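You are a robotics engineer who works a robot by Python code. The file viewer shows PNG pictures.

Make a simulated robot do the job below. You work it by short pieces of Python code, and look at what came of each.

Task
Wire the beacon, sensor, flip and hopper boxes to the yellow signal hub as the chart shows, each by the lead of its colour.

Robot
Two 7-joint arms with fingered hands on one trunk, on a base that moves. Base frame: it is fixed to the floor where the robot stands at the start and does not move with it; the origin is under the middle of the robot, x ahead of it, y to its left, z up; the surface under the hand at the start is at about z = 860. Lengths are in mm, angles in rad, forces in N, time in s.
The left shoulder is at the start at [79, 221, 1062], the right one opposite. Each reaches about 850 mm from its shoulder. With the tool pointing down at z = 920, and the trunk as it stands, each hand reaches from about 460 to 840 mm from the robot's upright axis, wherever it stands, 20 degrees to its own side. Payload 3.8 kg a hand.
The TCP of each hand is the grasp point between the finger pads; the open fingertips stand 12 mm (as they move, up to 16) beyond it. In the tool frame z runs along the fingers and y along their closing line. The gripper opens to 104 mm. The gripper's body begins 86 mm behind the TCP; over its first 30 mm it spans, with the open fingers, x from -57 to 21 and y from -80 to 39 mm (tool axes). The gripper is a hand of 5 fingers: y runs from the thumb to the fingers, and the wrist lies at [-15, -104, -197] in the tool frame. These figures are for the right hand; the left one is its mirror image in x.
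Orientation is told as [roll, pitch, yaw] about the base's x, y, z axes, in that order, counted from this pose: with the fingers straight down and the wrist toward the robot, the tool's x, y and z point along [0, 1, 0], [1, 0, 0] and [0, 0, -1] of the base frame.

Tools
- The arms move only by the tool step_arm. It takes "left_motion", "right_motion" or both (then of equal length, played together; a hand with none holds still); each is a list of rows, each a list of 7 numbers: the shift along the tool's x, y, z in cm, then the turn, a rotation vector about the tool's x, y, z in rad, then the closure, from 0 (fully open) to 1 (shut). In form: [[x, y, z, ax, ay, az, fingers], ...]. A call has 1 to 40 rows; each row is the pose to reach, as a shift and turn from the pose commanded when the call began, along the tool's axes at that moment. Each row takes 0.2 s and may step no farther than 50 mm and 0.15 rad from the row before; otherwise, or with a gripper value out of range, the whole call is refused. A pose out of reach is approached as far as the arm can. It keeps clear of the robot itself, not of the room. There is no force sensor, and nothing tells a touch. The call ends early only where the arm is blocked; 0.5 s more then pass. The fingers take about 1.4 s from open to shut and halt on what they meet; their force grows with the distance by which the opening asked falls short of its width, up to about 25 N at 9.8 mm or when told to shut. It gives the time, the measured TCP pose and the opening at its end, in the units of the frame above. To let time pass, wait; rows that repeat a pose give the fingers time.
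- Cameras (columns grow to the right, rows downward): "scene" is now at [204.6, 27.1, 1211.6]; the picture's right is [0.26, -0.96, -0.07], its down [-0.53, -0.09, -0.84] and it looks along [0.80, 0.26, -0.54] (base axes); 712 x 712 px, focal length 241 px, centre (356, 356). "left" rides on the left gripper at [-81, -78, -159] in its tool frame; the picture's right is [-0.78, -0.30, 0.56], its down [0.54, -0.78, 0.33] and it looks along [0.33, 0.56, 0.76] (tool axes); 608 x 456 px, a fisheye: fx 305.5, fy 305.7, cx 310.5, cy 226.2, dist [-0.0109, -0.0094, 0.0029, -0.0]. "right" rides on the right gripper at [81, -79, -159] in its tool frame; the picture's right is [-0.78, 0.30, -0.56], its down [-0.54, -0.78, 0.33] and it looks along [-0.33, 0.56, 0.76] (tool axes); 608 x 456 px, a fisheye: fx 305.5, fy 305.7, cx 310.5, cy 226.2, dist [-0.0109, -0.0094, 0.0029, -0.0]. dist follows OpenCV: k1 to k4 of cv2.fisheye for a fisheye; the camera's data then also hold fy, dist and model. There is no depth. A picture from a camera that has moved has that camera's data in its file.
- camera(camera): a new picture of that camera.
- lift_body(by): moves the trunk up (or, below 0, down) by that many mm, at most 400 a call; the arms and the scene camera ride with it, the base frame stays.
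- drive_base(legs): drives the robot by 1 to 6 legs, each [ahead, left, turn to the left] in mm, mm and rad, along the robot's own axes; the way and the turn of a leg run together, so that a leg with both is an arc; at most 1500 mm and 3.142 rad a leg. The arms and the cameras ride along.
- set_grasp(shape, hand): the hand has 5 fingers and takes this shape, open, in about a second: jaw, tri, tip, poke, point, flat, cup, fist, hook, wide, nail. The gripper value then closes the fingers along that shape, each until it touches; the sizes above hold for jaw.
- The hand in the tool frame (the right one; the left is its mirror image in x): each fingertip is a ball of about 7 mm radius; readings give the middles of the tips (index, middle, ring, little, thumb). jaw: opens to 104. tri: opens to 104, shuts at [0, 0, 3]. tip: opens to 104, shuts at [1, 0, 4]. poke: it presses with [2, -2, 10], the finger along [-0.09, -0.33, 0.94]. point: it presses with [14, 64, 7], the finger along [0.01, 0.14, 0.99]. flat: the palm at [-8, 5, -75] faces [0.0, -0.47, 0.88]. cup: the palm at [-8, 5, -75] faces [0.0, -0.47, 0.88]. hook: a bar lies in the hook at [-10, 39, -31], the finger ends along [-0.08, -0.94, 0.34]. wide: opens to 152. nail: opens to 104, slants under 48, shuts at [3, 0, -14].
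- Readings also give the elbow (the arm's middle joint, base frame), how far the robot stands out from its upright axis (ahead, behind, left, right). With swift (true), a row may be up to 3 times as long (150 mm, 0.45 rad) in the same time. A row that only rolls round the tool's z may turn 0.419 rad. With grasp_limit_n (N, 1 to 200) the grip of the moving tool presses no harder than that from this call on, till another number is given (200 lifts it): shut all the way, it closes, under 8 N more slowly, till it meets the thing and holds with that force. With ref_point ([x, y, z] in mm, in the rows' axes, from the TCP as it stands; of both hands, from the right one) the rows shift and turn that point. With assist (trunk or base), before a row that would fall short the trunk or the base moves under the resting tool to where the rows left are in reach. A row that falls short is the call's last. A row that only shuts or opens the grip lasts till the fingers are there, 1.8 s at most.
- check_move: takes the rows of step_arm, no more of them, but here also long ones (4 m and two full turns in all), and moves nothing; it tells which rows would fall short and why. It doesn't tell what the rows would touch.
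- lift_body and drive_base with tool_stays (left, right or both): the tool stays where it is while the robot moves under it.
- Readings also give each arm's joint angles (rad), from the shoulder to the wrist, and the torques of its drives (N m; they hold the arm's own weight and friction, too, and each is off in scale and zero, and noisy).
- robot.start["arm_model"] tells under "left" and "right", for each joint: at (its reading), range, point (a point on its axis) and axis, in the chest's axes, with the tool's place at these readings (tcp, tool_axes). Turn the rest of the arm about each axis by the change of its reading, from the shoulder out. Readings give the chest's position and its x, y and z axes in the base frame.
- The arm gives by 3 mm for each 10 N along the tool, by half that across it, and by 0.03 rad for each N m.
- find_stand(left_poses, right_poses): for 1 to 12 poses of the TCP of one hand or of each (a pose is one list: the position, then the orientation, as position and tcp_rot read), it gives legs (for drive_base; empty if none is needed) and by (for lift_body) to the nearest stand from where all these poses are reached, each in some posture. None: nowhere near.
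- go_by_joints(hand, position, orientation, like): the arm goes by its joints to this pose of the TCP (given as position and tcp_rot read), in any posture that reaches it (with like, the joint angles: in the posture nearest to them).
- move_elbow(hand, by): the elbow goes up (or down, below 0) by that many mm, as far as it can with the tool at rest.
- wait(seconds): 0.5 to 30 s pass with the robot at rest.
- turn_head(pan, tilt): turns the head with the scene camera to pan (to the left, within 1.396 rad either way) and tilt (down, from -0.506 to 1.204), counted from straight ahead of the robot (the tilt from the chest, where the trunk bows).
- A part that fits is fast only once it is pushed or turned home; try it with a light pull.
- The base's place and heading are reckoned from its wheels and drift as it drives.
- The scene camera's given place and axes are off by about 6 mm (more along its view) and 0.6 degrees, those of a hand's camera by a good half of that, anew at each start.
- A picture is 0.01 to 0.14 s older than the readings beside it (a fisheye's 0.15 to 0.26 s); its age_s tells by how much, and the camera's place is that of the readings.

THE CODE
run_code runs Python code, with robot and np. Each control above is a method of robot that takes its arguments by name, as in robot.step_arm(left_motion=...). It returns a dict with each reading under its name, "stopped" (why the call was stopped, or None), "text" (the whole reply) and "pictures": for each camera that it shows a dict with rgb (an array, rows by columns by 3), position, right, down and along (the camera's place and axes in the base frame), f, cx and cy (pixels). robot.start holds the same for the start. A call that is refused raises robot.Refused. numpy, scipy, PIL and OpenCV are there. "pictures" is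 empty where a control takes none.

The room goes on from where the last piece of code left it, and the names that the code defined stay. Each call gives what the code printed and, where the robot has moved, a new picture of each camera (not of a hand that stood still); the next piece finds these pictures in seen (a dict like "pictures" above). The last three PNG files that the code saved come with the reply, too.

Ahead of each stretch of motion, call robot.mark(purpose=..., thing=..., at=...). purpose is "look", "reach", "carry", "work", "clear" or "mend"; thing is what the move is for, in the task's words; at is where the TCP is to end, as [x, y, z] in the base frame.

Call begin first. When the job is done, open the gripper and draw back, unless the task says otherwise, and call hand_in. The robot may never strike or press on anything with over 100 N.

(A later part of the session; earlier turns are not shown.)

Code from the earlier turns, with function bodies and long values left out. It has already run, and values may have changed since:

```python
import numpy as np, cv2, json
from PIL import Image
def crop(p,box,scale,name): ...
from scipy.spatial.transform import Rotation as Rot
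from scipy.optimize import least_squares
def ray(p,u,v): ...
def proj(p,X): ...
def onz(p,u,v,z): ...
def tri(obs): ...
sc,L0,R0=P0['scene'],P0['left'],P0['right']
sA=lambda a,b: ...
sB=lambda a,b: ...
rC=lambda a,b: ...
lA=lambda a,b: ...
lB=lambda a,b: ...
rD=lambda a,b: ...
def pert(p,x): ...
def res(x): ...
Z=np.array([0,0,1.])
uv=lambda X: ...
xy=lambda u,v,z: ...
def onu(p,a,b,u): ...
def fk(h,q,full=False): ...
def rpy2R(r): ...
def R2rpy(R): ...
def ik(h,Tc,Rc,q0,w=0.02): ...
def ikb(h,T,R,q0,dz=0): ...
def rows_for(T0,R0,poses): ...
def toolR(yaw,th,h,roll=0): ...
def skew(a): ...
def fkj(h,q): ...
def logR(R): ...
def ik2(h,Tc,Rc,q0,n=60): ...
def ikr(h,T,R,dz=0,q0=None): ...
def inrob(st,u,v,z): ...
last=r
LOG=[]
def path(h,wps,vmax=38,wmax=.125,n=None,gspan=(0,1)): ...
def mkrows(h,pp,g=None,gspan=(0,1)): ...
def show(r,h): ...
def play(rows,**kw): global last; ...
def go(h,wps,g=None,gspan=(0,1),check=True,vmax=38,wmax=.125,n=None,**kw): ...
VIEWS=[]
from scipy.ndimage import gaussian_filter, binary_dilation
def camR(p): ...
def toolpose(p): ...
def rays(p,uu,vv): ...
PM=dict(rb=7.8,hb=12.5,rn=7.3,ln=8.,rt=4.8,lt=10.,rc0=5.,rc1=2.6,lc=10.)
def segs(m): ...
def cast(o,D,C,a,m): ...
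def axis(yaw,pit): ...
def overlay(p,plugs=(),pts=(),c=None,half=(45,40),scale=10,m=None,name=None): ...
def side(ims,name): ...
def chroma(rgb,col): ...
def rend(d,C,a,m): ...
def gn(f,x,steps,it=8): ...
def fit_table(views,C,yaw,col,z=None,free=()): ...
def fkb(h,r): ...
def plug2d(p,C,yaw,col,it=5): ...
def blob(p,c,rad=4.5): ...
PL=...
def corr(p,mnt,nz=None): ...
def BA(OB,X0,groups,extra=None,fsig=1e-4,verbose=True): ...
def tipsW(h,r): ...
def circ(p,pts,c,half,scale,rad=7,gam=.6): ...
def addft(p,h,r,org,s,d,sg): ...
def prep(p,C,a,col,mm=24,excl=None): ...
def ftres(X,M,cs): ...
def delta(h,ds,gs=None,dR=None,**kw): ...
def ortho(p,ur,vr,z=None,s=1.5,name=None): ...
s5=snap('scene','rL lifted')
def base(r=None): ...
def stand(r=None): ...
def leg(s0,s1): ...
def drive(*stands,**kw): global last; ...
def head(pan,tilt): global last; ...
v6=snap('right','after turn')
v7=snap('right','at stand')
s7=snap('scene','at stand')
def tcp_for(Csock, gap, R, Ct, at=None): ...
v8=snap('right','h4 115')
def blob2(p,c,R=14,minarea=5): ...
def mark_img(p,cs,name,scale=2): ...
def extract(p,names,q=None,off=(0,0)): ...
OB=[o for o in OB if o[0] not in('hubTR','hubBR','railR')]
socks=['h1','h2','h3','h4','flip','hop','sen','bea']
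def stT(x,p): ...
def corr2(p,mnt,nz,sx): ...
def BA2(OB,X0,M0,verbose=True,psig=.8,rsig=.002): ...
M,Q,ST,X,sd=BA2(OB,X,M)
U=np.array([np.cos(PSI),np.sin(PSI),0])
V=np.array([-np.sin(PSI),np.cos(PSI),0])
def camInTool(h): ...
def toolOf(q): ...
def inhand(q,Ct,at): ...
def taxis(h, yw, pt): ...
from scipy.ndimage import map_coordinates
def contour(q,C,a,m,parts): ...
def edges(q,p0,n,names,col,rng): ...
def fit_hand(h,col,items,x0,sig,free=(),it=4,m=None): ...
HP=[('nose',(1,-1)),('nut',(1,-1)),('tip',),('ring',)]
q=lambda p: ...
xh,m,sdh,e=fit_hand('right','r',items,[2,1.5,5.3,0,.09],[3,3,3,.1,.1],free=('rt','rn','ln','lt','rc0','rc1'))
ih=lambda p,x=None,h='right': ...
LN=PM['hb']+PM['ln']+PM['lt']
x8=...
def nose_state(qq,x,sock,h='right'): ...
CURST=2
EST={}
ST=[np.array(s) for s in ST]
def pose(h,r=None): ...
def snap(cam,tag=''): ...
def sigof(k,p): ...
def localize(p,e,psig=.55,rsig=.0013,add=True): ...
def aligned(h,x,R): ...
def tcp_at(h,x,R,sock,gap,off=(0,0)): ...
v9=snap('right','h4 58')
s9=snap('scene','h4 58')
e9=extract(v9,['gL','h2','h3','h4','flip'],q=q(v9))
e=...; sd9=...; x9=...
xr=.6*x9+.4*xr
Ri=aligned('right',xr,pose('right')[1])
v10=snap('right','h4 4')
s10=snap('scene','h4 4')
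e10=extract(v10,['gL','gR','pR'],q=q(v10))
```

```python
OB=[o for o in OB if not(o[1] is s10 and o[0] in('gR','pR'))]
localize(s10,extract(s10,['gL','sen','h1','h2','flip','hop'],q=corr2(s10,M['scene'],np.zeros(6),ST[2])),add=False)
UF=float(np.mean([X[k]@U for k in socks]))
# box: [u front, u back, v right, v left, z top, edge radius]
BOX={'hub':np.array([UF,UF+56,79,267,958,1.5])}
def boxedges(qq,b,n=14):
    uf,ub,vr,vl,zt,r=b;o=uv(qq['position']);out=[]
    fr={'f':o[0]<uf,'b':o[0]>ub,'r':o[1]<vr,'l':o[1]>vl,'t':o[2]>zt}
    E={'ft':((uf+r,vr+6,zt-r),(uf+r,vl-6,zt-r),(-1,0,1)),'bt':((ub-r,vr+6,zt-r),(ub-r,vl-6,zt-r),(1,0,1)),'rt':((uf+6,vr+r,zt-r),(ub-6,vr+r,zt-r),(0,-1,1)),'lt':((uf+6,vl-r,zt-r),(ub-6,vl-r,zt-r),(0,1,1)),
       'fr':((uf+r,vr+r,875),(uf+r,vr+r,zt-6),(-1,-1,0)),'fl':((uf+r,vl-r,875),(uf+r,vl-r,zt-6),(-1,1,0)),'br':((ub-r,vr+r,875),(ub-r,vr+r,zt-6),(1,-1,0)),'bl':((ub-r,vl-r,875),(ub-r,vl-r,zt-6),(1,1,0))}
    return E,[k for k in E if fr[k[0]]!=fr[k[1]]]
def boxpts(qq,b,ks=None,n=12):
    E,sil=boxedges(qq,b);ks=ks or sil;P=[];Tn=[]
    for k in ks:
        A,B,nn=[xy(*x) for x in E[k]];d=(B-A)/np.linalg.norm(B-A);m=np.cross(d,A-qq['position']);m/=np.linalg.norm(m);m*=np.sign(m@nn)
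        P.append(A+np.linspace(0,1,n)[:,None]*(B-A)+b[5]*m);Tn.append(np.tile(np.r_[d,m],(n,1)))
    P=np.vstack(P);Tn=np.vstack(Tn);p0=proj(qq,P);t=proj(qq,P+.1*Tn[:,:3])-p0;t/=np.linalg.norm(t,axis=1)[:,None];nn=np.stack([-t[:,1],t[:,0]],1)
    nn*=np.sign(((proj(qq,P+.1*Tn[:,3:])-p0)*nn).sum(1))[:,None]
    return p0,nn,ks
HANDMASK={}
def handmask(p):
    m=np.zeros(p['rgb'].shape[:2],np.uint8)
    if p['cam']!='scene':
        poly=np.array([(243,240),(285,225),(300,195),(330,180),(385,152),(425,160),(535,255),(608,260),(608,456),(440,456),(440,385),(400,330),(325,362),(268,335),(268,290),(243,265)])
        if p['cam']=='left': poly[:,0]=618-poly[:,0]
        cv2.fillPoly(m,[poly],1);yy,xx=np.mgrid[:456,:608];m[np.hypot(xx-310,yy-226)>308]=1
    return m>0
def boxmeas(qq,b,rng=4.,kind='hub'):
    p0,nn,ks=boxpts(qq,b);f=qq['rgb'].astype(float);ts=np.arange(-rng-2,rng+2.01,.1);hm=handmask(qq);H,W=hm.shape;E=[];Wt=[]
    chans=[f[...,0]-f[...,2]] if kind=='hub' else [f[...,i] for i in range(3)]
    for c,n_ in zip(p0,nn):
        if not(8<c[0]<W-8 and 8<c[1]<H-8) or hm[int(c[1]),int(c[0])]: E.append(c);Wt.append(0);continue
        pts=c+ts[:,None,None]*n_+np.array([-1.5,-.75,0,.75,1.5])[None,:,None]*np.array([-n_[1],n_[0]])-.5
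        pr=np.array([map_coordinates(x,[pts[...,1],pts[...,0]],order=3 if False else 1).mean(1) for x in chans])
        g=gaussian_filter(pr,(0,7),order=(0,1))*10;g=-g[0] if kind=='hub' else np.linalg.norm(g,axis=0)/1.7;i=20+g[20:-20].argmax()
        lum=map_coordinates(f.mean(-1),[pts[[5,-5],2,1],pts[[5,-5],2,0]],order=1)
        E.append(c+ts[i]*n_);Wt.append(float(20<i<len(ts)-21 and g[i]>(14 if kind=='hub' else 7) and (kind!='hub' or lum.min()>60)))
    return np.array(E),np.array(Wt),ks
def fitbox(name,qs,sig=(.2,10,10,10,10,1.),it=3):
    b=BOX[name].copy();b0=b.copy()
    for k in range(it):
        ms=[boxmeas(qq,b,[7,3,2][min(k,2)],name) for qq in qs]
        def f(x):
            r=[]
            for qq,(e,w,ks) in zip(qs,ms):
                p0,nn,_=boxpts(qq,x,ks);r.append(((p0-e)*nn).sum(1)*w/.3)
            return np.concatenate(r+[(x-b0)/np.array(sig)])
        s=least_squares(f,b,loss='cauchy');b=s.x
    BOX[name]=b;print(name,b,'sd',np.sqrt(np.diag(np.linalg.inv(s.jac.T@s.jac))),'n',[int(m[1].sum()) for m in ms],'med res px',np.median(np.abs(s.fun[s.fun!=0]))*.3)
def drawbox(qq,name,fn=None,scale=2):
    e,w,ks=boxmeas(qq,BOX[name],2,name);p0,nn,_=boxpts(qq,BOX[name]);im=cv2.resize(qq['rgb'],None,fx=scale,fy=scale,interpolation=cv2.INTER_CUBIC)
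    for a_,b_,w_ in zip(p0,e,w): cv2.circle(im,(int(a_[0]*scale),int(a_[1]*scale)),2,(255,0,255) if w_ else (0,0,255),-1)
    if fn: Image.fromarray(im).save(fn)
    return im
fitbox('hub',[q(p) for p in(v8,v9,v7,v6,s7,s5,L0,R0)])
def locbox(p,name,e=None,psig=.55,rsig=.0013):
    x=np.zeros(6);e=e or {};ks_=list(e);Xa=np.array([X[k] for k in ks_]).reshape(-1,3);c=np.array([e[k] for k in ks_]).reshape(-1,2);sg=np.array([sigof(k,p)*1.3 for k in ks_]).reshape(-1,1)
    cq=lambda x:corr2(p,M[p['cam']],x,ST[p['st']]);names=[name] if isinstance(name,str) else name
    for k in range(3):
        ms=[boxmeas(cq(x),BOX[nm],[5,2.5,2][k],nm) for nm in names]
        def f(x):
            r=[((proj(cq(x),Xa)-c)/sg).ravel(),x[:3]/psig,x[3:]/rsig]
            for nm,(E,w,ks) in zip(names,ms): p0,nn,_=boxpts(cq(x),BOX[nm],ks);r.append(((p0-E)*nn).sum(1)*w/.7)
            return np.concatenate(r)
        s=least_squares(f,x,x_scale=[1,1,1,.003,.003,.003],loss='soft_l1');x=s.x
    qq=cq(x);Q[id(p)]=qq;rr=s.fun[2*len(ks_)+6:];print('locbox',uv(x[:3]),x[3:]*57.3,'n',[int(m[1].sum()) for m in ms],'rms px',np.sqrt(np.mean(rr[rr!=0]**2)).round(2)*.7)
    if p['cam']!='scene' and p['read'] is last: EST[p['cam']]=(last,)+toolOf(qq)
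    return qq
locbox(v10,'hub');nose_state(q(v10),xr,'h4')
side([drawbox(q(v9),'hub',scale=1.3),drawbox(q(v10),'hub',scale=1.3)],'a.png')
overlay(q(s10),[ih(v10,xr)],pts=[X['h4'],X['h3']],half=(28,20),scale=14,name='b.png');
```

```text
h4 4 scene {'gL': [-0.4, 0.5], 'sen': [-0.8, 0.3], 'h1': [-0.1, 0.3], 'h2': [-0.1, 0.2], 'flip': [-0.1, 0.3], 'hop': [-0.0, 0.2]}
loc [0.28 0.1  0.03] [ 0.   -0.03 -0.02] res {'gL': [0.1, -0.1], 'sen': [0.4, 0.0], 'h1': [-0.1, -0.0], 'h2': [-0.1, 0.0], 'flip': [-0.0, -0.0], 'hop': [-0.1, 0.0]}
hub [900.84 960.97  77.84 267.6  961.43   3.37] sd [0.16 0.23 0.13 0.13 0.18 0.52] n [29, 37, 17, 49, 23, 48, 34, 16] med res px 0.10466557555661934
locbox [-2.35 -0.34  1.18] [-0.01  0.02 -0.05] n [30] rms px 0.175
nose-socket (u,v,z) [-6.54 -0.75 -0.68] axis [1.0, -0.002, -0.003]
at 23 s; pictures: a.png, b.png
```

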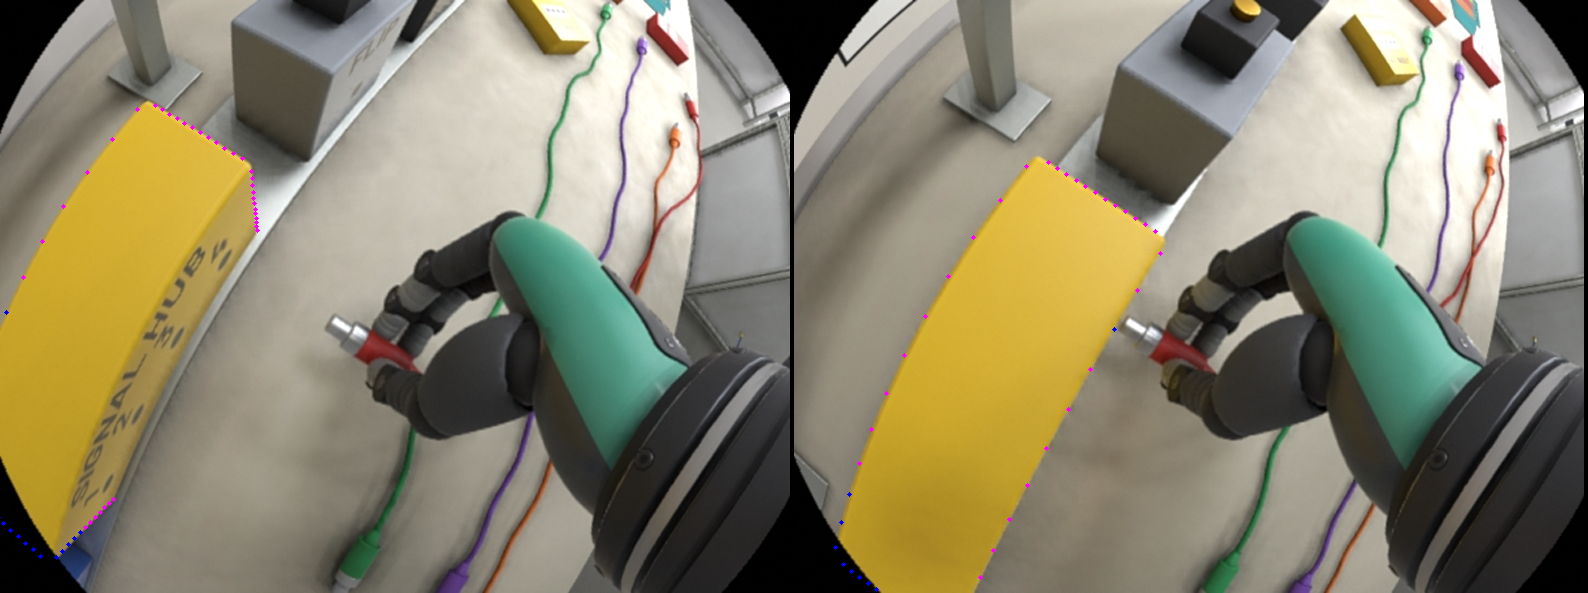

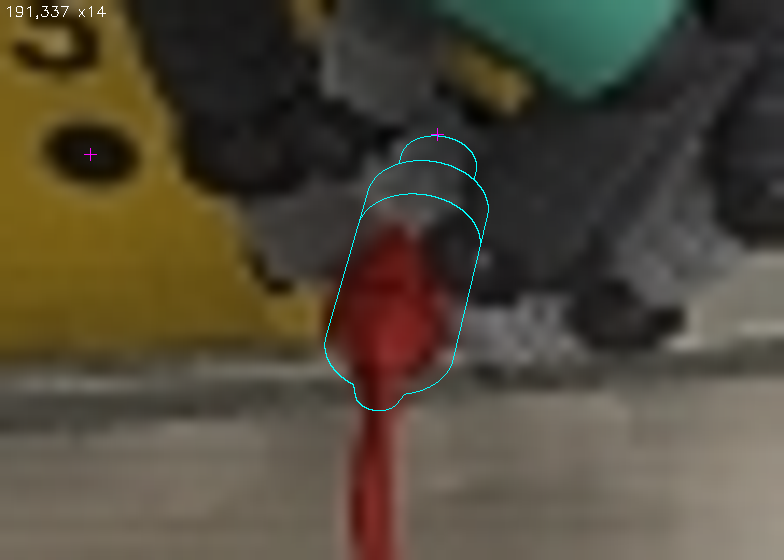

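```python
robot.mark(purpose='work',thing='red lead plug into hub socket 4',at=list(tcp_at('right',xr,Ri,'h4',-10.5)))
r=delta('right',[xy(2.5,.75,.5),xy(5.5,.75,.5),xy(8,.75,.5),xy(10.5,.75,.5)])
def check(h,sock,box,col,x,tag,parts=None,sig=(1.5,.8,.5,.04,.02)):
    p=snap(h,tag);locbox(p,box)
    xn,_,sd_,e=fit_hand(h,col,[(q(p),q(p),parts or [('nut',(1,-1),(.15,.5)),('ring',),('body',(1,-1),(.8,.95))])],x,sig)
    print('in hand',np.round(xn,3).tolist(),'shift',np.round(xn-x,2).tolist(),round(e,2));nose_state(q(p),xn,sock,h);print('tool',uv(toolOf(q(p))[0]),'torques',last[h+'_joint torques'])
    return p,xn
v11,x11=check('right','h4','hub','r',xr,'h4 in4');s11=snap('scene')
side([overlay(q(v11),[ih(v11,x11)],c=(283,268),half=(42,32),scale=9),overlay(q(s11),half=(20,20),c=(219,358),scale=14)],'a.png')
print(uv(toolOf(q(v10))[0]),LOG[-2]['right_joint torques'])
```

```text
t 24.4 stopped None right [770.0, 427.5, 912.3] [0.138, 0.328, -1.131] w 12.6 tips [[8.1, 14.2, 3.8], [-10.2, 13.1, 3.1], [1.1, -9.2, 1.4]] q [2.059, 0.059, -1.824, 0.911, -1.504, 1.742, -0.548] elbow [637.4, 124.6, 1132.3]
locbox [-0.38 -0.74  2.  ] [-0.01  0.   -0.03] n [28] rms px 0.154
in hand [0.394, 1.668, 6.645, 0.096, 0.099] shift [-1.18, -0.56, -0.18, 0.04, -0.02] 0.69
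nose-socket (u,v,z) [3.   0.13 1.34] axis [0.999, -0.048, 0.005]
tool [870.87 107.98 914.03] torques [17.74, 1.72, 5.55, -2.96, -1.17, -0.46, 0.11]
[860.07 106.08 912.46] [16.53, 0.41, 5.68, -2.01, -0.51, 0.09, 0.0]
at 24 s; pictures: scene, right, a.png
```

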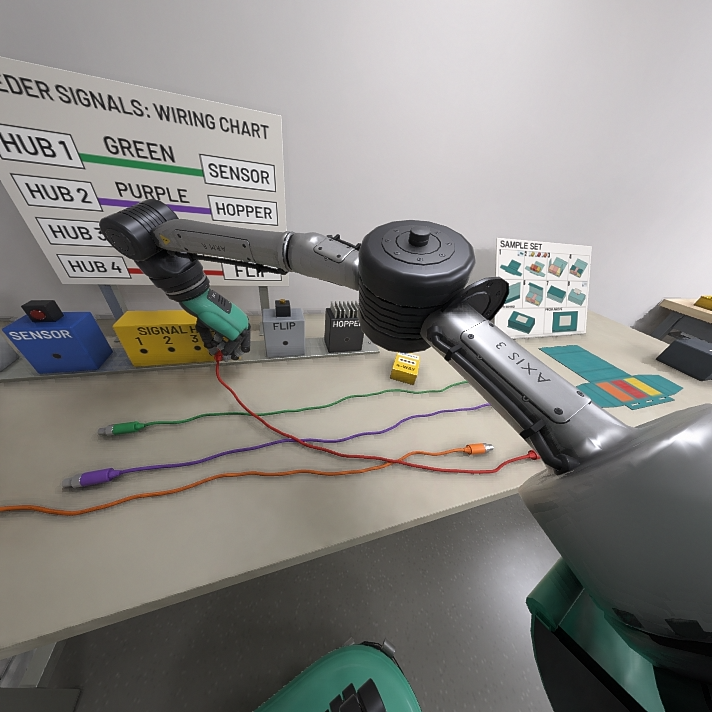

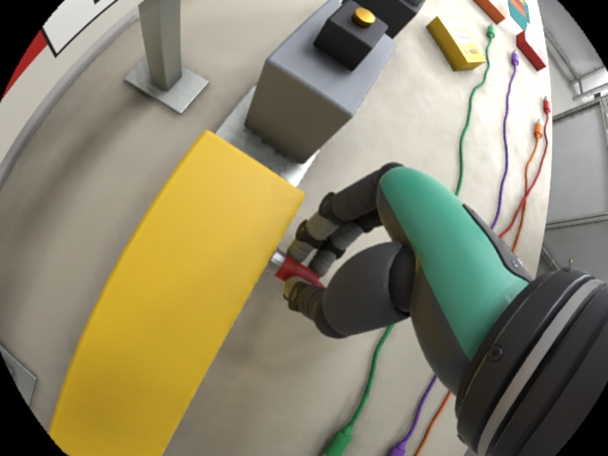

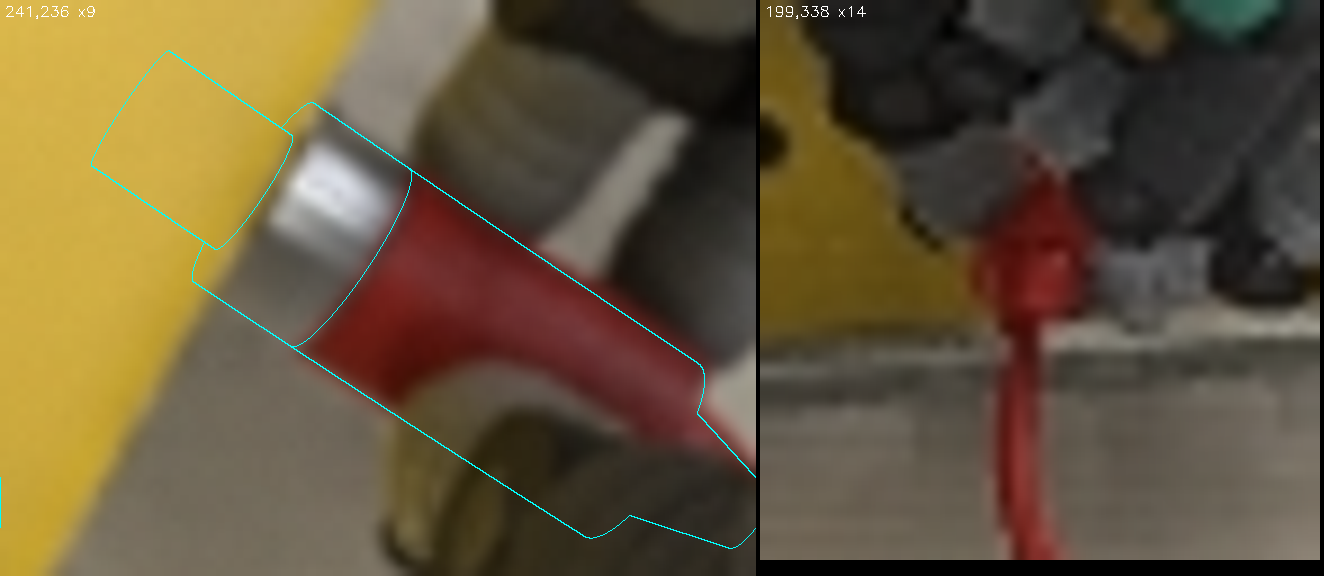

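```python
r=delta('right',[xy(2.5,-.6,-.4),xy(5,-.9,-.6),xy(7.5,-.9,-.6),xy(9.5,-.9,-.6)])
v12,x12=check('right','h4','hub','r',x11,'h4 in13',parts=[('ring',),('body',(1,-1),(.8,.95))]);s12=snap('scene')
side([overlay(q(v12),[ih(v12,x12)],c=(283,268),half=(42,32),scale=9),overlay(q(s12),half=(20,20),c=(219,358),scale=14)],'a.png')
```

```text
t 25.6 stopped None right [776.8, 428.9, 912.9] [0.137, 0.329, -1.131] w 12.5 tips [[8.1, 14.2, 3.8], [-10.2, 13.1, 3.1], [-1.7, -8.7, 1.1]] q [2.051, 0.037, -1.827, 0.853, -1.508, 1.742, -0.585] elbow [633.1, 125.0, 1126.2]
locbox [1.17 0.35 1.77] [ 0.03 -0.02 -0.02] n [27] rms px 0.154
in hand [-1.088, 0.961, 6.736, 0.082, 0.1] shift [-1.48, -0.71, 0.09, -0.01, 0.0] 0.4
nose-socket (u,v,z) [9.29 0.59 1.38] axis [0.999, -0.034, 0.007]
tool [878.64 107.31 914.05] torques [18.8, 2.15, 4.77, -4.27, -2.14, -1.6, 0.18]
at 26 s; pictures: scene, right, a.png
```

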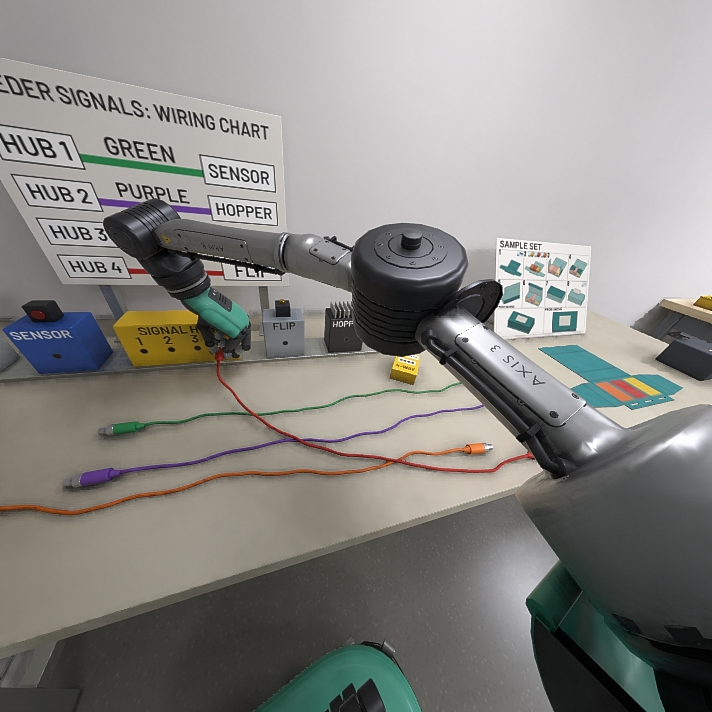

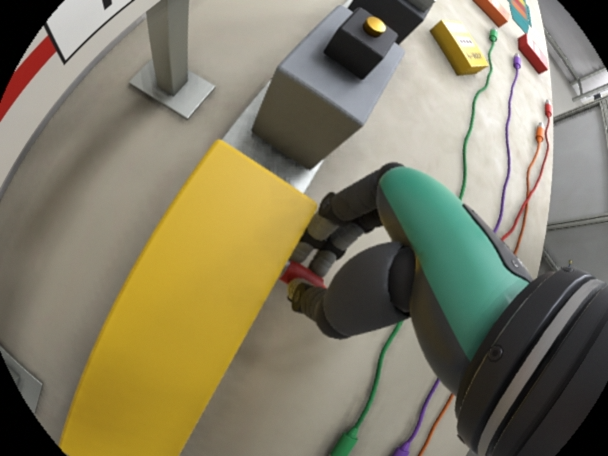

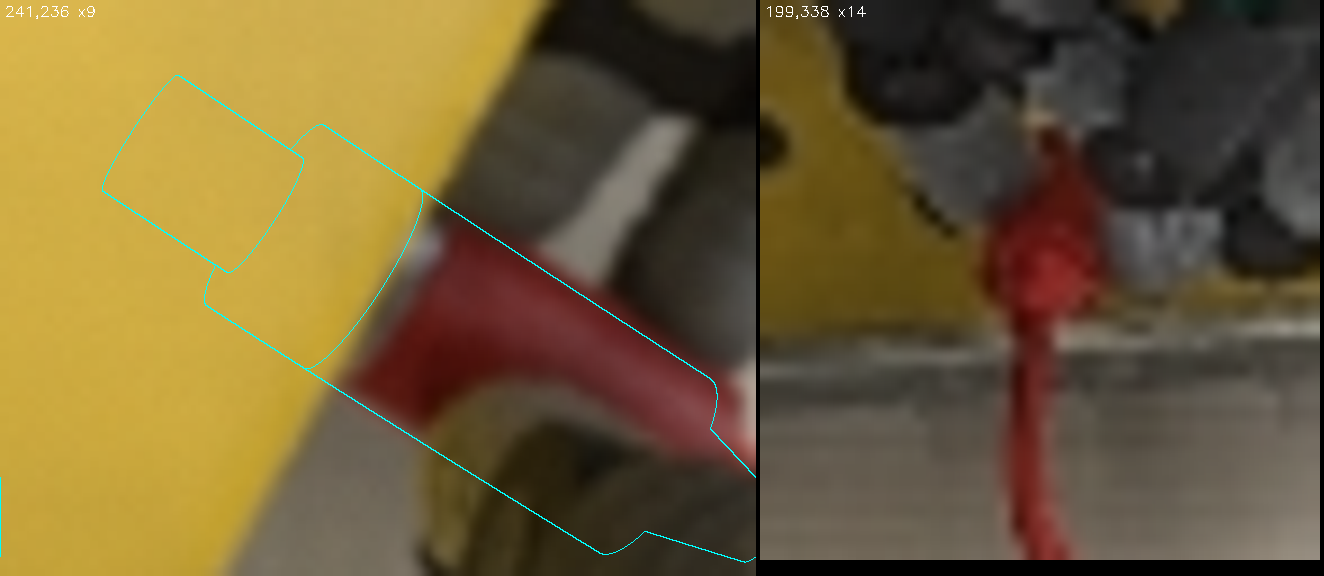

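```python
def ringpos(qq,x,h,col,rng=(-9,5)):
    """shift along the axis at which the colour of the body begins"""
    C_,a_=inhand(qq,x[:3],taxis(h,x[3],x[4]));w=qq['position']-C_;e1=w-(w@a_)*a_;e1/=np.linalg.norm(e1);e2=np.cross(a_,e1)
    ss=np.arange(rng[0]-3,rng[1]+3,.05);f=qq['rgb'].astype(float);ch=chroma(qq['rgb'],col)/(f.sum(-1)+60)
    t=np.linspace(-.9,.9,11)[:,None];pr=[]
    for s in ss:
        pp=proj(qq,C_+(PM['hb']+s)*a_+PM['rn']*(np.cos(t)*e1+np.sin(t)*e2))-.5;pr.append(map_coordinates(ch,[pp[:,1],pp[:,0]],order=1).mean())
    g=-gaussian_filter(np.array(pr),8,order=1);g[:60]=g[-60:]=0;return ss[g.argmax()]
for p,x in((v9,xr),(v10,xr),(v11,x11),(v12,x12)):
    s_=ringpos(q(p),x,'right','r');xx=x.copy();xx[:3]+=s_*taxis('right',x[3],x[4]);print(p['tag'],round(s_,2),xx[:3],end=' ');nose_state(q(p),xx,'h4')
x12b=xx
overlay(q(v12),[ih(v12,x12b)],c=(300,262),half=(55,60),scale=9,name='a.png');
```

```text
h4 58 -0.15 [1.43 2.22 6.81] nose-socket (u,v,z) [-59.64  -1.34   0.84] axis [1.0, -0.003, 0.009]
h4 4 -0.45 [1.13 2.2  6.77] nose-socket (u,v,z) [-6.99 -0.75 -0.68] axis [1.0, -0.002, -0.003]
h4 in4 -0.2 [0.2  1.65 6.63] nose-socket (u,v,z) [2.8  0.14 1.33] axis [0.999, -0.048, 0.005]
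h4 in13 -2.65 [-3.72  0.74  6.47] nose-socket (u,v,z) [6.64 0.68 1.36] axis [0.999, -0.034, 0.007]
at 26 s; pictures: a.png
```

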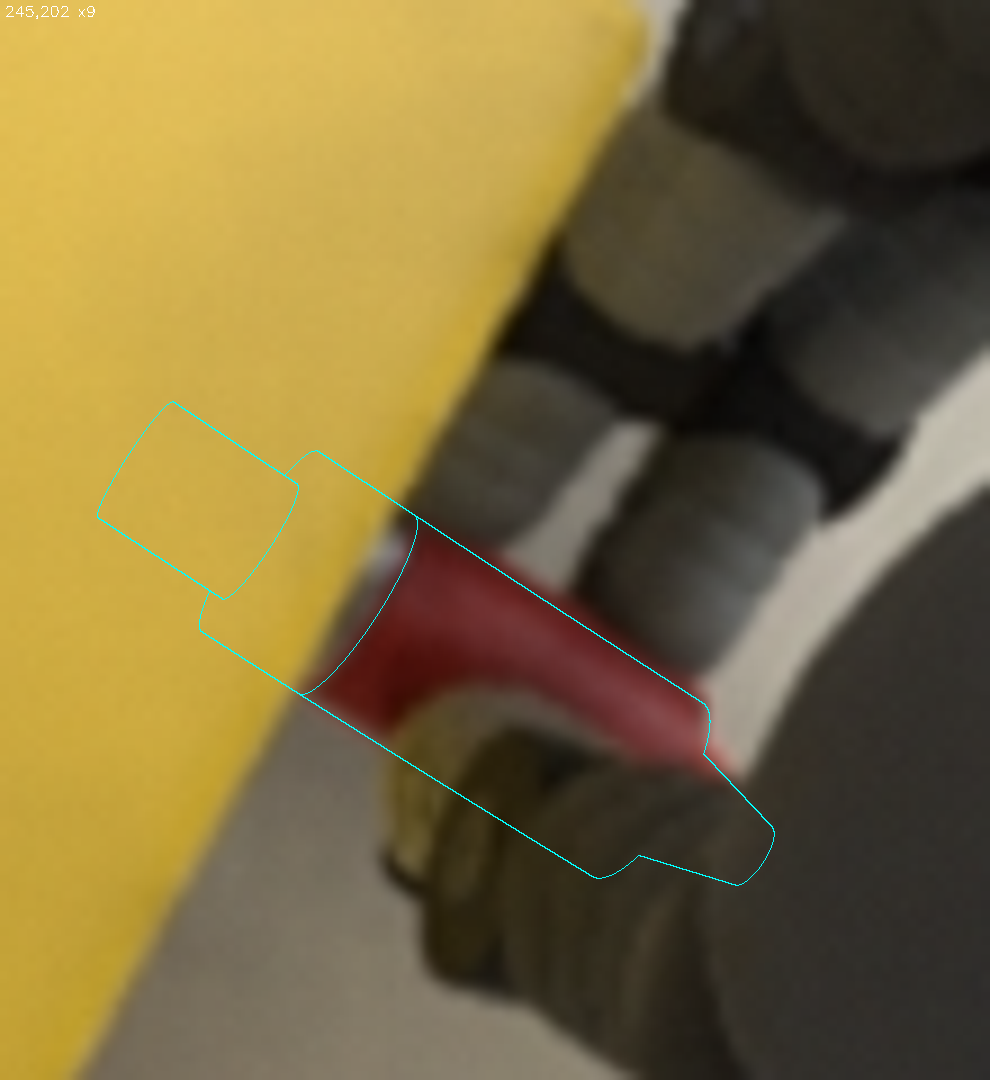

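```python
def check(h,sock,box,col,x,tag,rng=(-9,6)):
    p=snap(h,tag);locbox(p,box);xn=x.copy();xn[:3]+=ringpos(q(p),x,h,col,rng)*taxis(h,x[3],x[4])
    x2,_,sd_,e=fit_hand(h,col,[(q(p),q(p),[('body',(1,-1),(.8,.93)),('body',(1 if h=='left' else -1,),(.1,.6))])],xn,[.05,1.,.3,.04,.01],it=2)
    xn=x2.copy();xn[:3]+=ringpos(q(p),x2,h,col,(-1.5,1.5))*taxis(h,x2[3],x2[4])
    print('in hand',np.round(xn,3).tolist());nose_state(q(p),xn,sock,h);print('tool',uv(toolOf(q(p))[0]),'torques',last[h+'_joint torques'])
    return p,xn
r=delta('right',[xy(1.5,-.2,-.2),xy(3,-.3,-.3),xy(4,-.3,-.3)],grasp_limit_n=20)
v13,x13=check('right','h4','hub','r',x12b,'h4 in17');s13=snap('scene')
side([overlay(q(v13),[ih(v13,x13)],c=(293,272),half=(42,32),scale=9),overlay(q(s13),half=(20,20),c=(219,358),scale=14)],'a.png')
```

```text
t 26.4 stopped None right [780.3, 430.1, 913.0] [0.137, 0.329, -1.129] w 11.1 tips [[9.3, 12.4, 3.7], [-9.8, 11.9, 2.8], [-1.9, -8.0, 0.9]] q [2.047, 0.03, -1.829, 0.826, -1.511, 1.738, -0.604] elbow [635.5, 131.5, 1127.2]
locbox [-0.59 -0.37  1.14] [-0.01  0.02 -0.04] n [24] rms px 0.22399999999999998
in hand [-7.88, 0.276, 6.008, 0.074, 0.1]
nose-socket (u,v,z) [ 7.27 -0.23  2.1 ] axis [1.0, -0.025, 0.01]
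tool [883.47 105.87 914.64] torques [16.97, 1.96, 4.18, -4.14, -1.85, -1.41, 0.24]
at 26 s; pictures: scene, right, a.png
```

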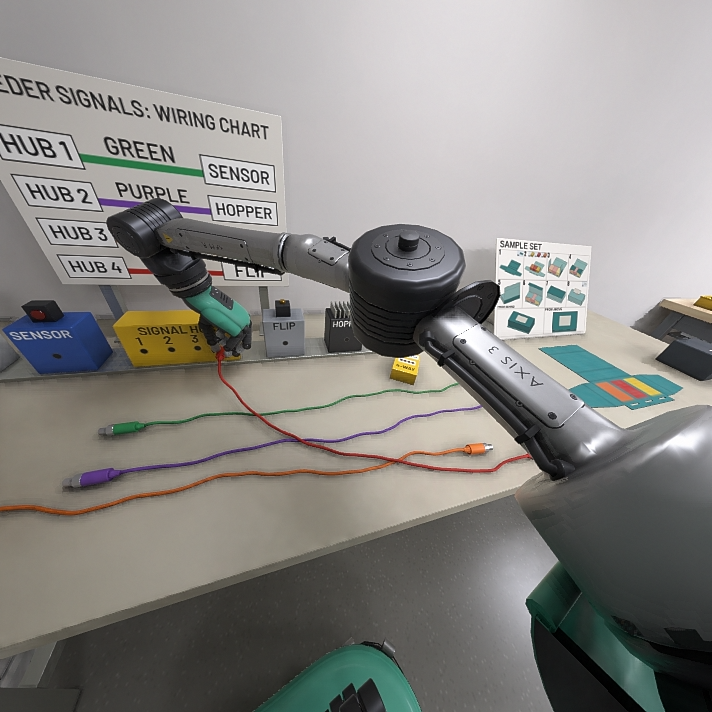

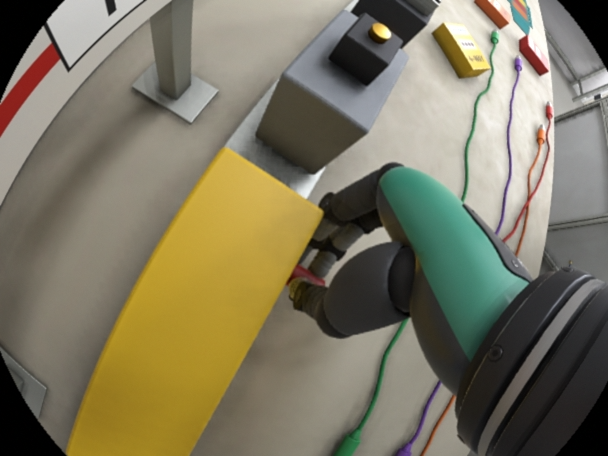

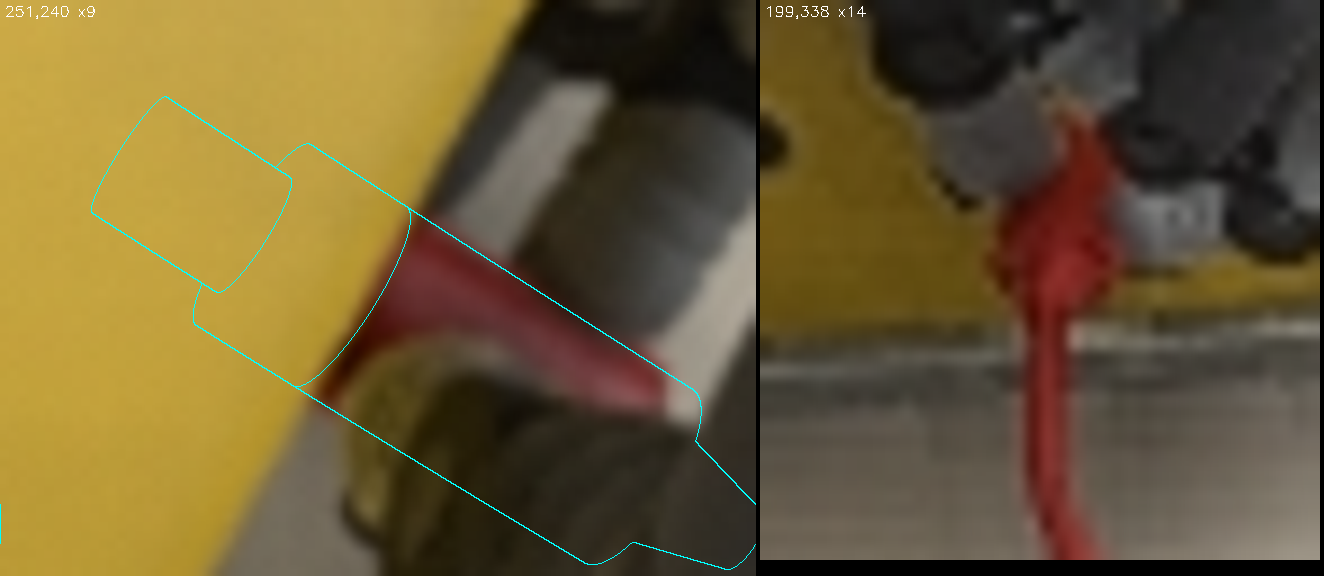

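```python
def rearpos(qq,x,h,col,rng=(-6,6)):
    C_,a_=inhand(qq,x[:3],taxis(h,x[3],x[4]));w=qq['position']-C_;e1=w-(w@a_)*a_;e1/=np.linalg.norm(e1);e2=np.cross(a_,e1)
    e2*=np.sign(e2@toolOf(qq)[1][:,1])
    ss=np.arange(rng[0]-3,rng[1]+3,.05);ch=chroma(qq['rgb'],col);t=np.linspace(.85,1.1,4)[:,None];pr=[]
    for s in ss:
        pp=proj(qq,C_+(-PM['hb']+s)*a_+PM['rb']*(np.cos(t)*e1+np.sin(t)*e2))-.5;pr.append(map_coordinates(ch,[pp[:,1],pp[:,0]],order=1).mean())
    g=gaussian_filter(np.array(pr),8,order=1);g[:60]=g[-60:]=0;return ss[g.argmax()]
x12c=x12b.copy();x12c[1]+=.4;x12c[3]=.06
for p,x in((v6,xh),(v9,xr),(v10,xr),(v11,x11),(v12,x12c),(v13,x13)):
    s_=rearpos(q(p),x,'right','r');s2_=ringpos(q(p),x,'right','r',(-2,2));xx=x.copy();xx[:3]+=s_*taxis('right',x[3],x[4]);print(p['tag'],round(s_,2),round(s2_,2),end=' ');nose_state(q(p),xx,'h4')
```

```text
after turn 0.0 -0.4 nose-socket (u,v,z) [-362.01  129.74   43.22] axis [-0.521, 0.853, -0.008]
h4 58 0.0 -0.15 nose-socket (u,v,z) [-59.49  -1.34   0.84] axis [1.0, -0.003, 0.009]
h4 4 -0.15 -0.45 nose-socket (u,v,z) [-6.69 -0.75 -0.68] axis [1.0, -0.002, -0.003]
h4 in4 -0.05 -0.2 nose-socket (u,v,z) [2.95 0.14 1.34] axis [0.999, -0.048, 0.005]
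h4 in13 0.6 0.05 nose-socket (u,v,z) [7.27 0.96 1.47] axis [1.0, -0.014, 0.015]
h4 in17 3.2 -0.0 nose-socket (u,v,z) [10.47 -0.31  2.13] axis [1.0, -0.025, 0.01]
at 26 s; pictures: none, as the robot has not moved
```

```python
def check2(h,sock,box,col,x,tag,rng=(-6,6)):
    p=snap(h,tag);locbox(p,box);xn=x.copy();xn[:3]+=rearpos(q(p),x,h,col,rng)*taxis(h,x[3],x[4])
    print('in hand',np.round(xn,3).tolist());nose_state(q(p),xn,sock,h);print('tool',uv(toolOf(q(p))[0]),'torques',last[h+'_joint torques'])
    return p,xn
x13b=xx.copy()
r=delta('right',[xy(.8,0,-.2),xy(1.5,0,-.4)])
v14,x14=check2('right','h4','hub','r',x13b,'h4 press');s14=snap('scene')
side([overlay(q(v14),[ih(v14,x14)],c=(293,272),half=(42,32),scale=9),overlay(q(s14),half=(20,20),c=(219,358),scale=14)],'a.png')
```

```text
t 27.1 stopped None right [780.3, 430.4, 913.1] [0.137, 0.329, -1.129] w 10.6 tips [[8.6, 13.4, 4.4], [-7.6, 12.2, 2.8], [-1.2, -7.9, 2.1]] q [2.046, 0.023, -1.831, 0.813, -1.511, 1.74, -0.609] elbow [634.1, 134.2, 1126.7]
locbox [ 0.41 -0.77  0.98] [-0.01 -0.02 -0.05] n [24] rms px 0.189
in hand [-4.556, 0.522, 6.342, 0.074, 0.1]
nose-socket (u,v,z) [11.75 -0.51  2.01] axis [1.0, -0.025, 0.01]
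tool [884.61 105.68 914.53] torques [17.78, 2.5, 3.85, -4.59, -2.04, -1.92, 0.31]
at 27 s; pictures: scene, a.png
```

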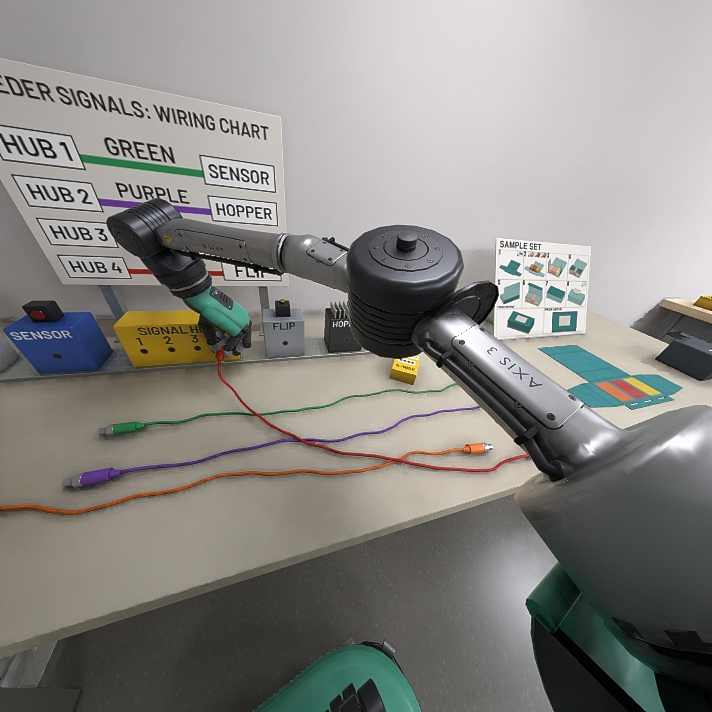

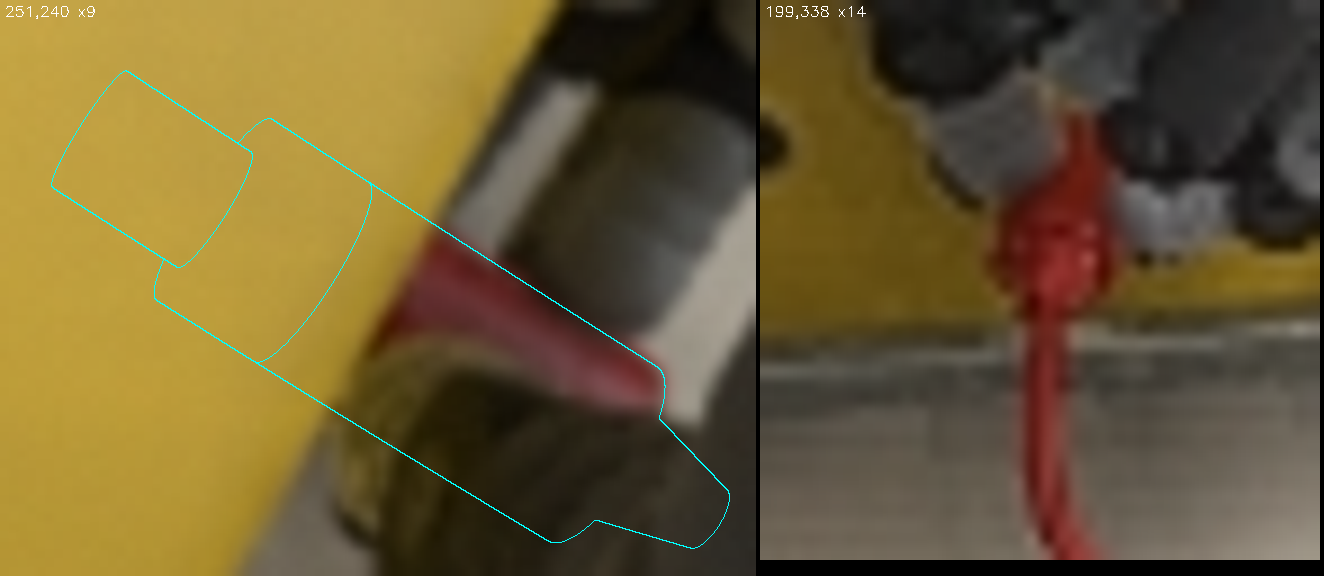

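```python
ims=[overlay(p,c=(219,357),half=(11,13),scale=14) for p in(s11,s12,s13,s14)]
for im in ims: im[::28,::4]=(0,255,255)
side(ims,'a.png')
for p in(s10,s11,s12,s13,s14):
    ch=chroma(p['rgb'],'r');print(np.round(ch[352:366,219:222].mean(1)).tolist(), blob2(p,(192,348),7), p['position'])
side([overlay(p,c=(305,278),half=(28,24),scale=9) for p in(v12,v13,v14)],'b.png')
```

```text
[11.0, 26.0, 41.0, 51.0, 58.0, 64.0, 71.0, 77.0, 81.0, 79.0, 67.0, 46.0, 28.0, 23.0] [197.3  347.98] [ 404.2  159.5 1208.9]
[50.0, 59.0, 64.0, 66.0, 68.0, 72.0, 73.0, 66.0, 49.0, 28.0, 16.0, 11.0, 10.0, 11.0] [197.37 348.04] [ 403.4  158.9 1209.1]
[56.0, 62.0, 69.0, 78.0, 87.0, 92.0, 91.0, 82.0, 61.0, 38.0, 27.0, 26.0, 27.0, 28.0] [197.41 348.1 ] [ 402.5  158.3 1209.3]
[70.0, 76.0, 80.0, 84.0, 88.0, 90.0, 89.0, 80.0, 67.0, 57.0, 54.0, 55.0, 57.0, 57.0] [197.41 348.13] [ 402.7  158.5 1209.3]
[73.0, 77.0, 80.0, 84.0, 90.0, 93.0, 90.0, 78.0, 64.0, 53.0, 50.0, 50.0, 51.0, 50.0] [197.43 348.18] [ 402.1  157.9 1209.4]
at 27 s; pictures: a.png, b.png
```

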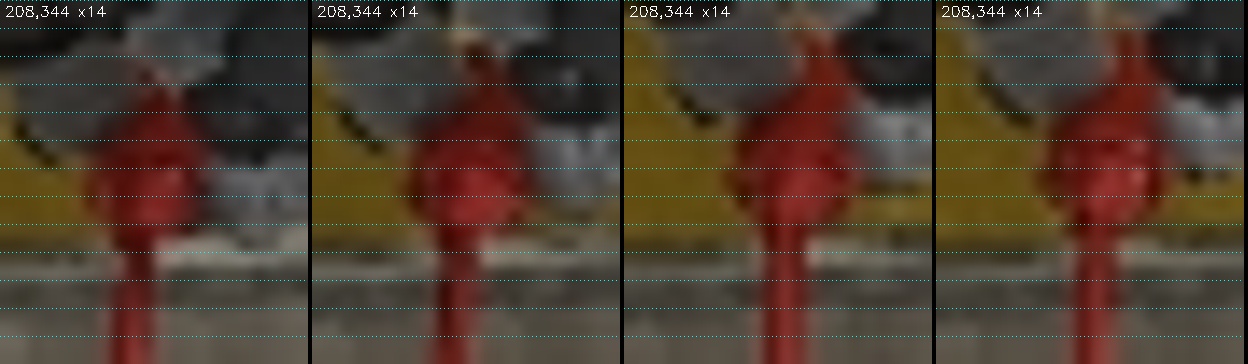

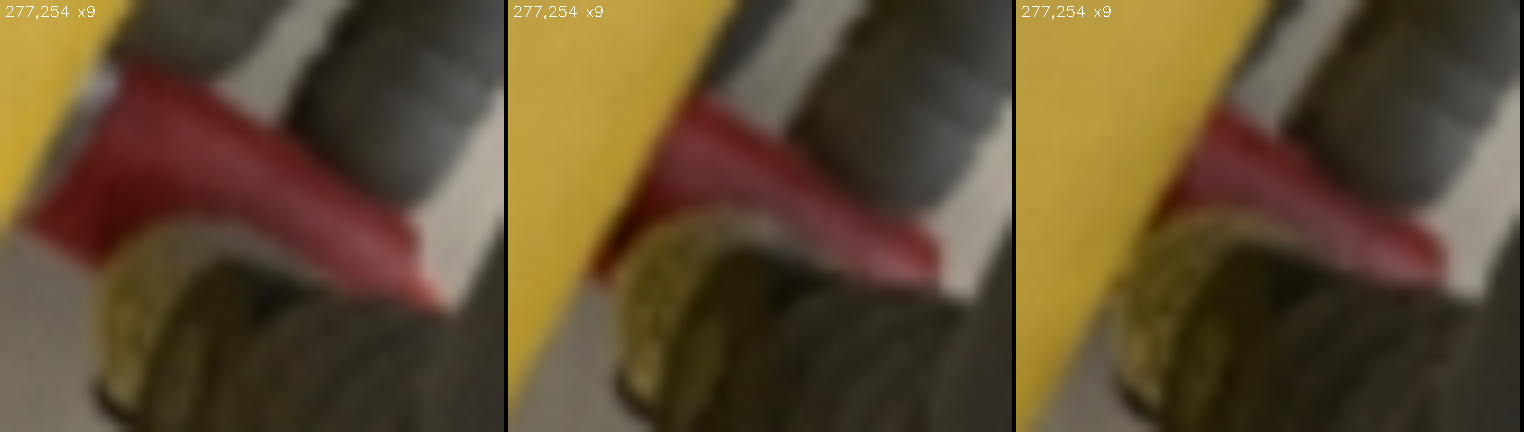

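```python
def seated(sock,depth=None): return (X[sock]+((PM['lt'] if depth is None else depth)-LN)*U,U)
for p in(s11,s12,s13,s14): localize(p,extract(p,['sen','h1','h2','h3','flip'],q=q(p)),add=False)
side([overlay(q(s14),[seated('h4')],c=(219,355),half=(14,16),scale=16),overlay(q(v14),[seated('h4')],c=(300,275),half=(40,30),scale=9)],'a.png')
side([overlay(q(s11),[ih(v11,x11)],c=(219,355),half=(14,16),scale=16),overlay(q(s12),[seated('h4',6.5)],c=(219,355),half=(14,16),scale=16),overlay(q(s13),[seated('h4',9.5)],c=(219,355),half=(14,16),scale=16)],'b.png')
```

```text
scene {'sen': [-0.7, 0.3], 'h1': [-0.1, 0.3], 'h2': [-0.0, 0.2], 'h3': [-0.0, 0.2], 'flip': [-0.0, 0.2]}
loc [0.19 0.14 0.04] [ 0.   -0.03 -0.02] res {'sen': [0.5, -0.0], 'h1': [-0.0, -0.0], 'h2': [-0.1, 0.0], 'h3': [-0.1, -0.0], 'flip': [-0.0, -0.0]}
 scene {'sen': [-0.8, 0.3], 'h1': [-0.1, 0.3], 'h2': [-0.1, 0.2], 'h3': [-0.0, 0.2], 'flip': [-0.0, 0.2]}
loc [0.2  0.13 0.02] [ 0.   -0.03 -0.02] res {'sen': [0.5, -0.0], 'h1': [-0.0, -0.0], 'h2': [-0.1, -0.0], 'h3': [-0.1, 0.0], 'flip': [-0.0, -0.0]}
 scene {'sen': [-0.9, 0.3], 'h1': [-0.2, 0.2], 'h2': [-0.1, 0.2], 'h3': [-0.1, 0.2], 'flip': [-0.0, 0.2]}
loc [0.21 0.11 0.01] [-0.   -0.03 -0.02] res {'sen': [0.5, -0.0], 'h1': [-0.0, -0.0], 'h2': [-0.1, -0.0], 'h3': [-0.1, 0.0], 'flip': [-0.0, -0.0]}
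 scene {'sen': [-0.7, 0.2], 'h1': [-0.1, 0.2], 'h2': [-0.0, 0.2], 'h3': [-0.0, 0.2], 'flip': [0.0, 0.2]}
loc [0.18 0.14 0.02] [ 0.   -0.03 -0.02] res {'sen': [0.5, 0.0], 'h1': [-0.0, -0.0], 'h2': [-0.1, -0.0], 'h3': [-0.1, -0.0], 'flip': [-0.0, -0.0]}
at 27 s; pictures: a.png, b.png
```

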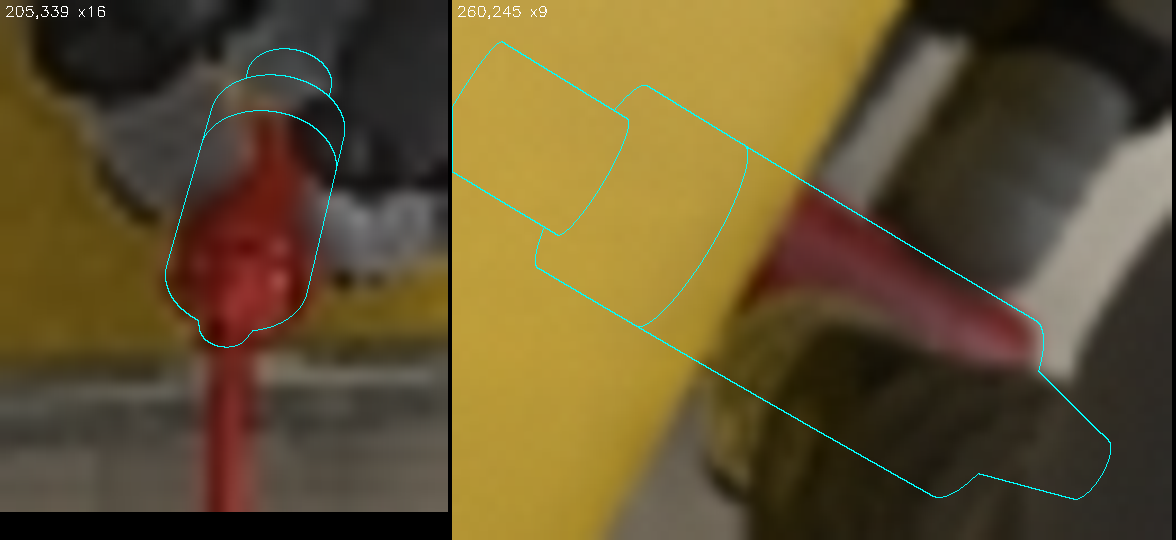

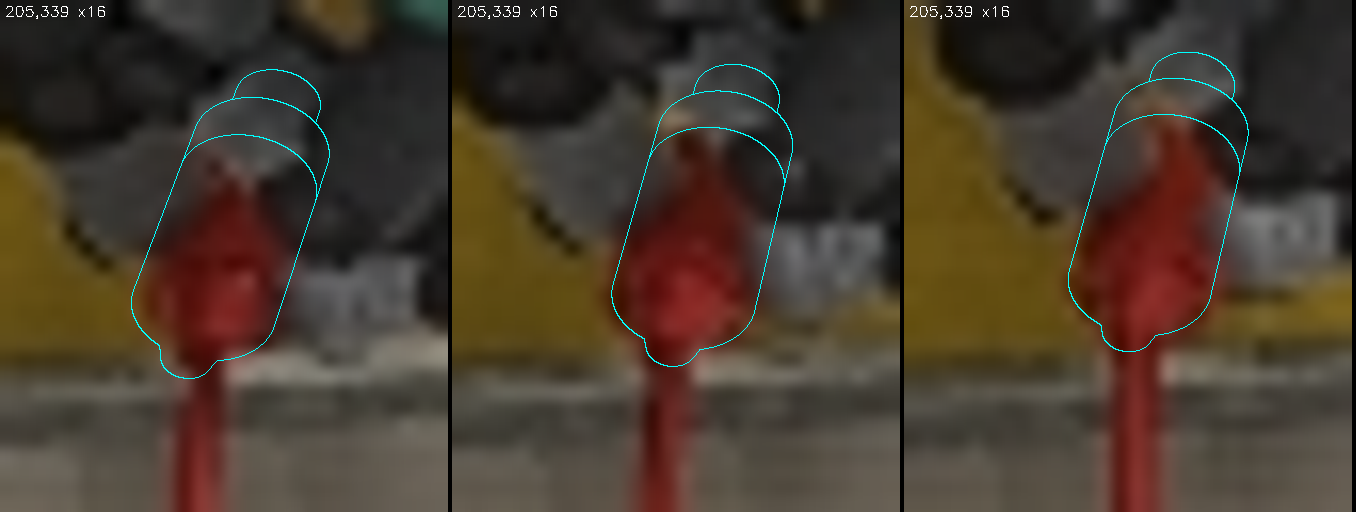

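```python
r=delta('right',[xy(-3,0,0),xy(-6,0,0),xy(-8.5,0,0)],grasp_limit_n=4)
v15=snap('right','h4 pull');locbox(v15,'hub');s15=snap('scene');localize(s15,extract(s15,['sen','h1','h2','h3','flip'],q=q(s15)),add=False)
print('tool',uv(toolOf(q(v15))[0]),last['right_joint torques'])
side([overlay(q(s15),[seated('h4')],c=(219,355),half=(14,16),scale=16),overlay(q(v15),[seated('h4')],c=(295,275),half=(40,30),scale=9)],'a.png')
```

```text
t 28.1 stopped None right [777.5, 428.8, 913.4] [0.146, 0.329, -1.128] w 11.0 tips [[7.8, 12.8, 3.4], [-8.5, 12.1, 2.7], [2.5, -10.0, 2.1]] q [2.054, 0.051, -1.827, 0.876, -1.513, 1.735, -0.571] elbow [637.7, 125.4, 1129.1]
locbox [1.16 0.3  0.64] [ 0.03 -0.02 -0.03] n [26] rms px 0.161
 scene {'sen': [-0.8, 0.3], 'h1': [-0.1, 0.3], 'h2': [-0.1, 0.2], 'h3': [-0.0, 0.2], 'flip': [-0.0, 0.2]}
loc [0.2  0.13 0.04] [ 0.   -0.03 -0.02] res {'sen': [0.5, 0.0], 'h1': [-0.1, -0.0], 'h2': [-0.0, -0.0], 'h3': [-0.1, -0.0], 'flip': [-0.0, -0.0]}
tool [881.49 106.04 914.11] [15.44, 0.15, 4.83, -1.46, -0.08, 0.06, -0.07]
at 28 s; pictures: scene, right, a.png
```

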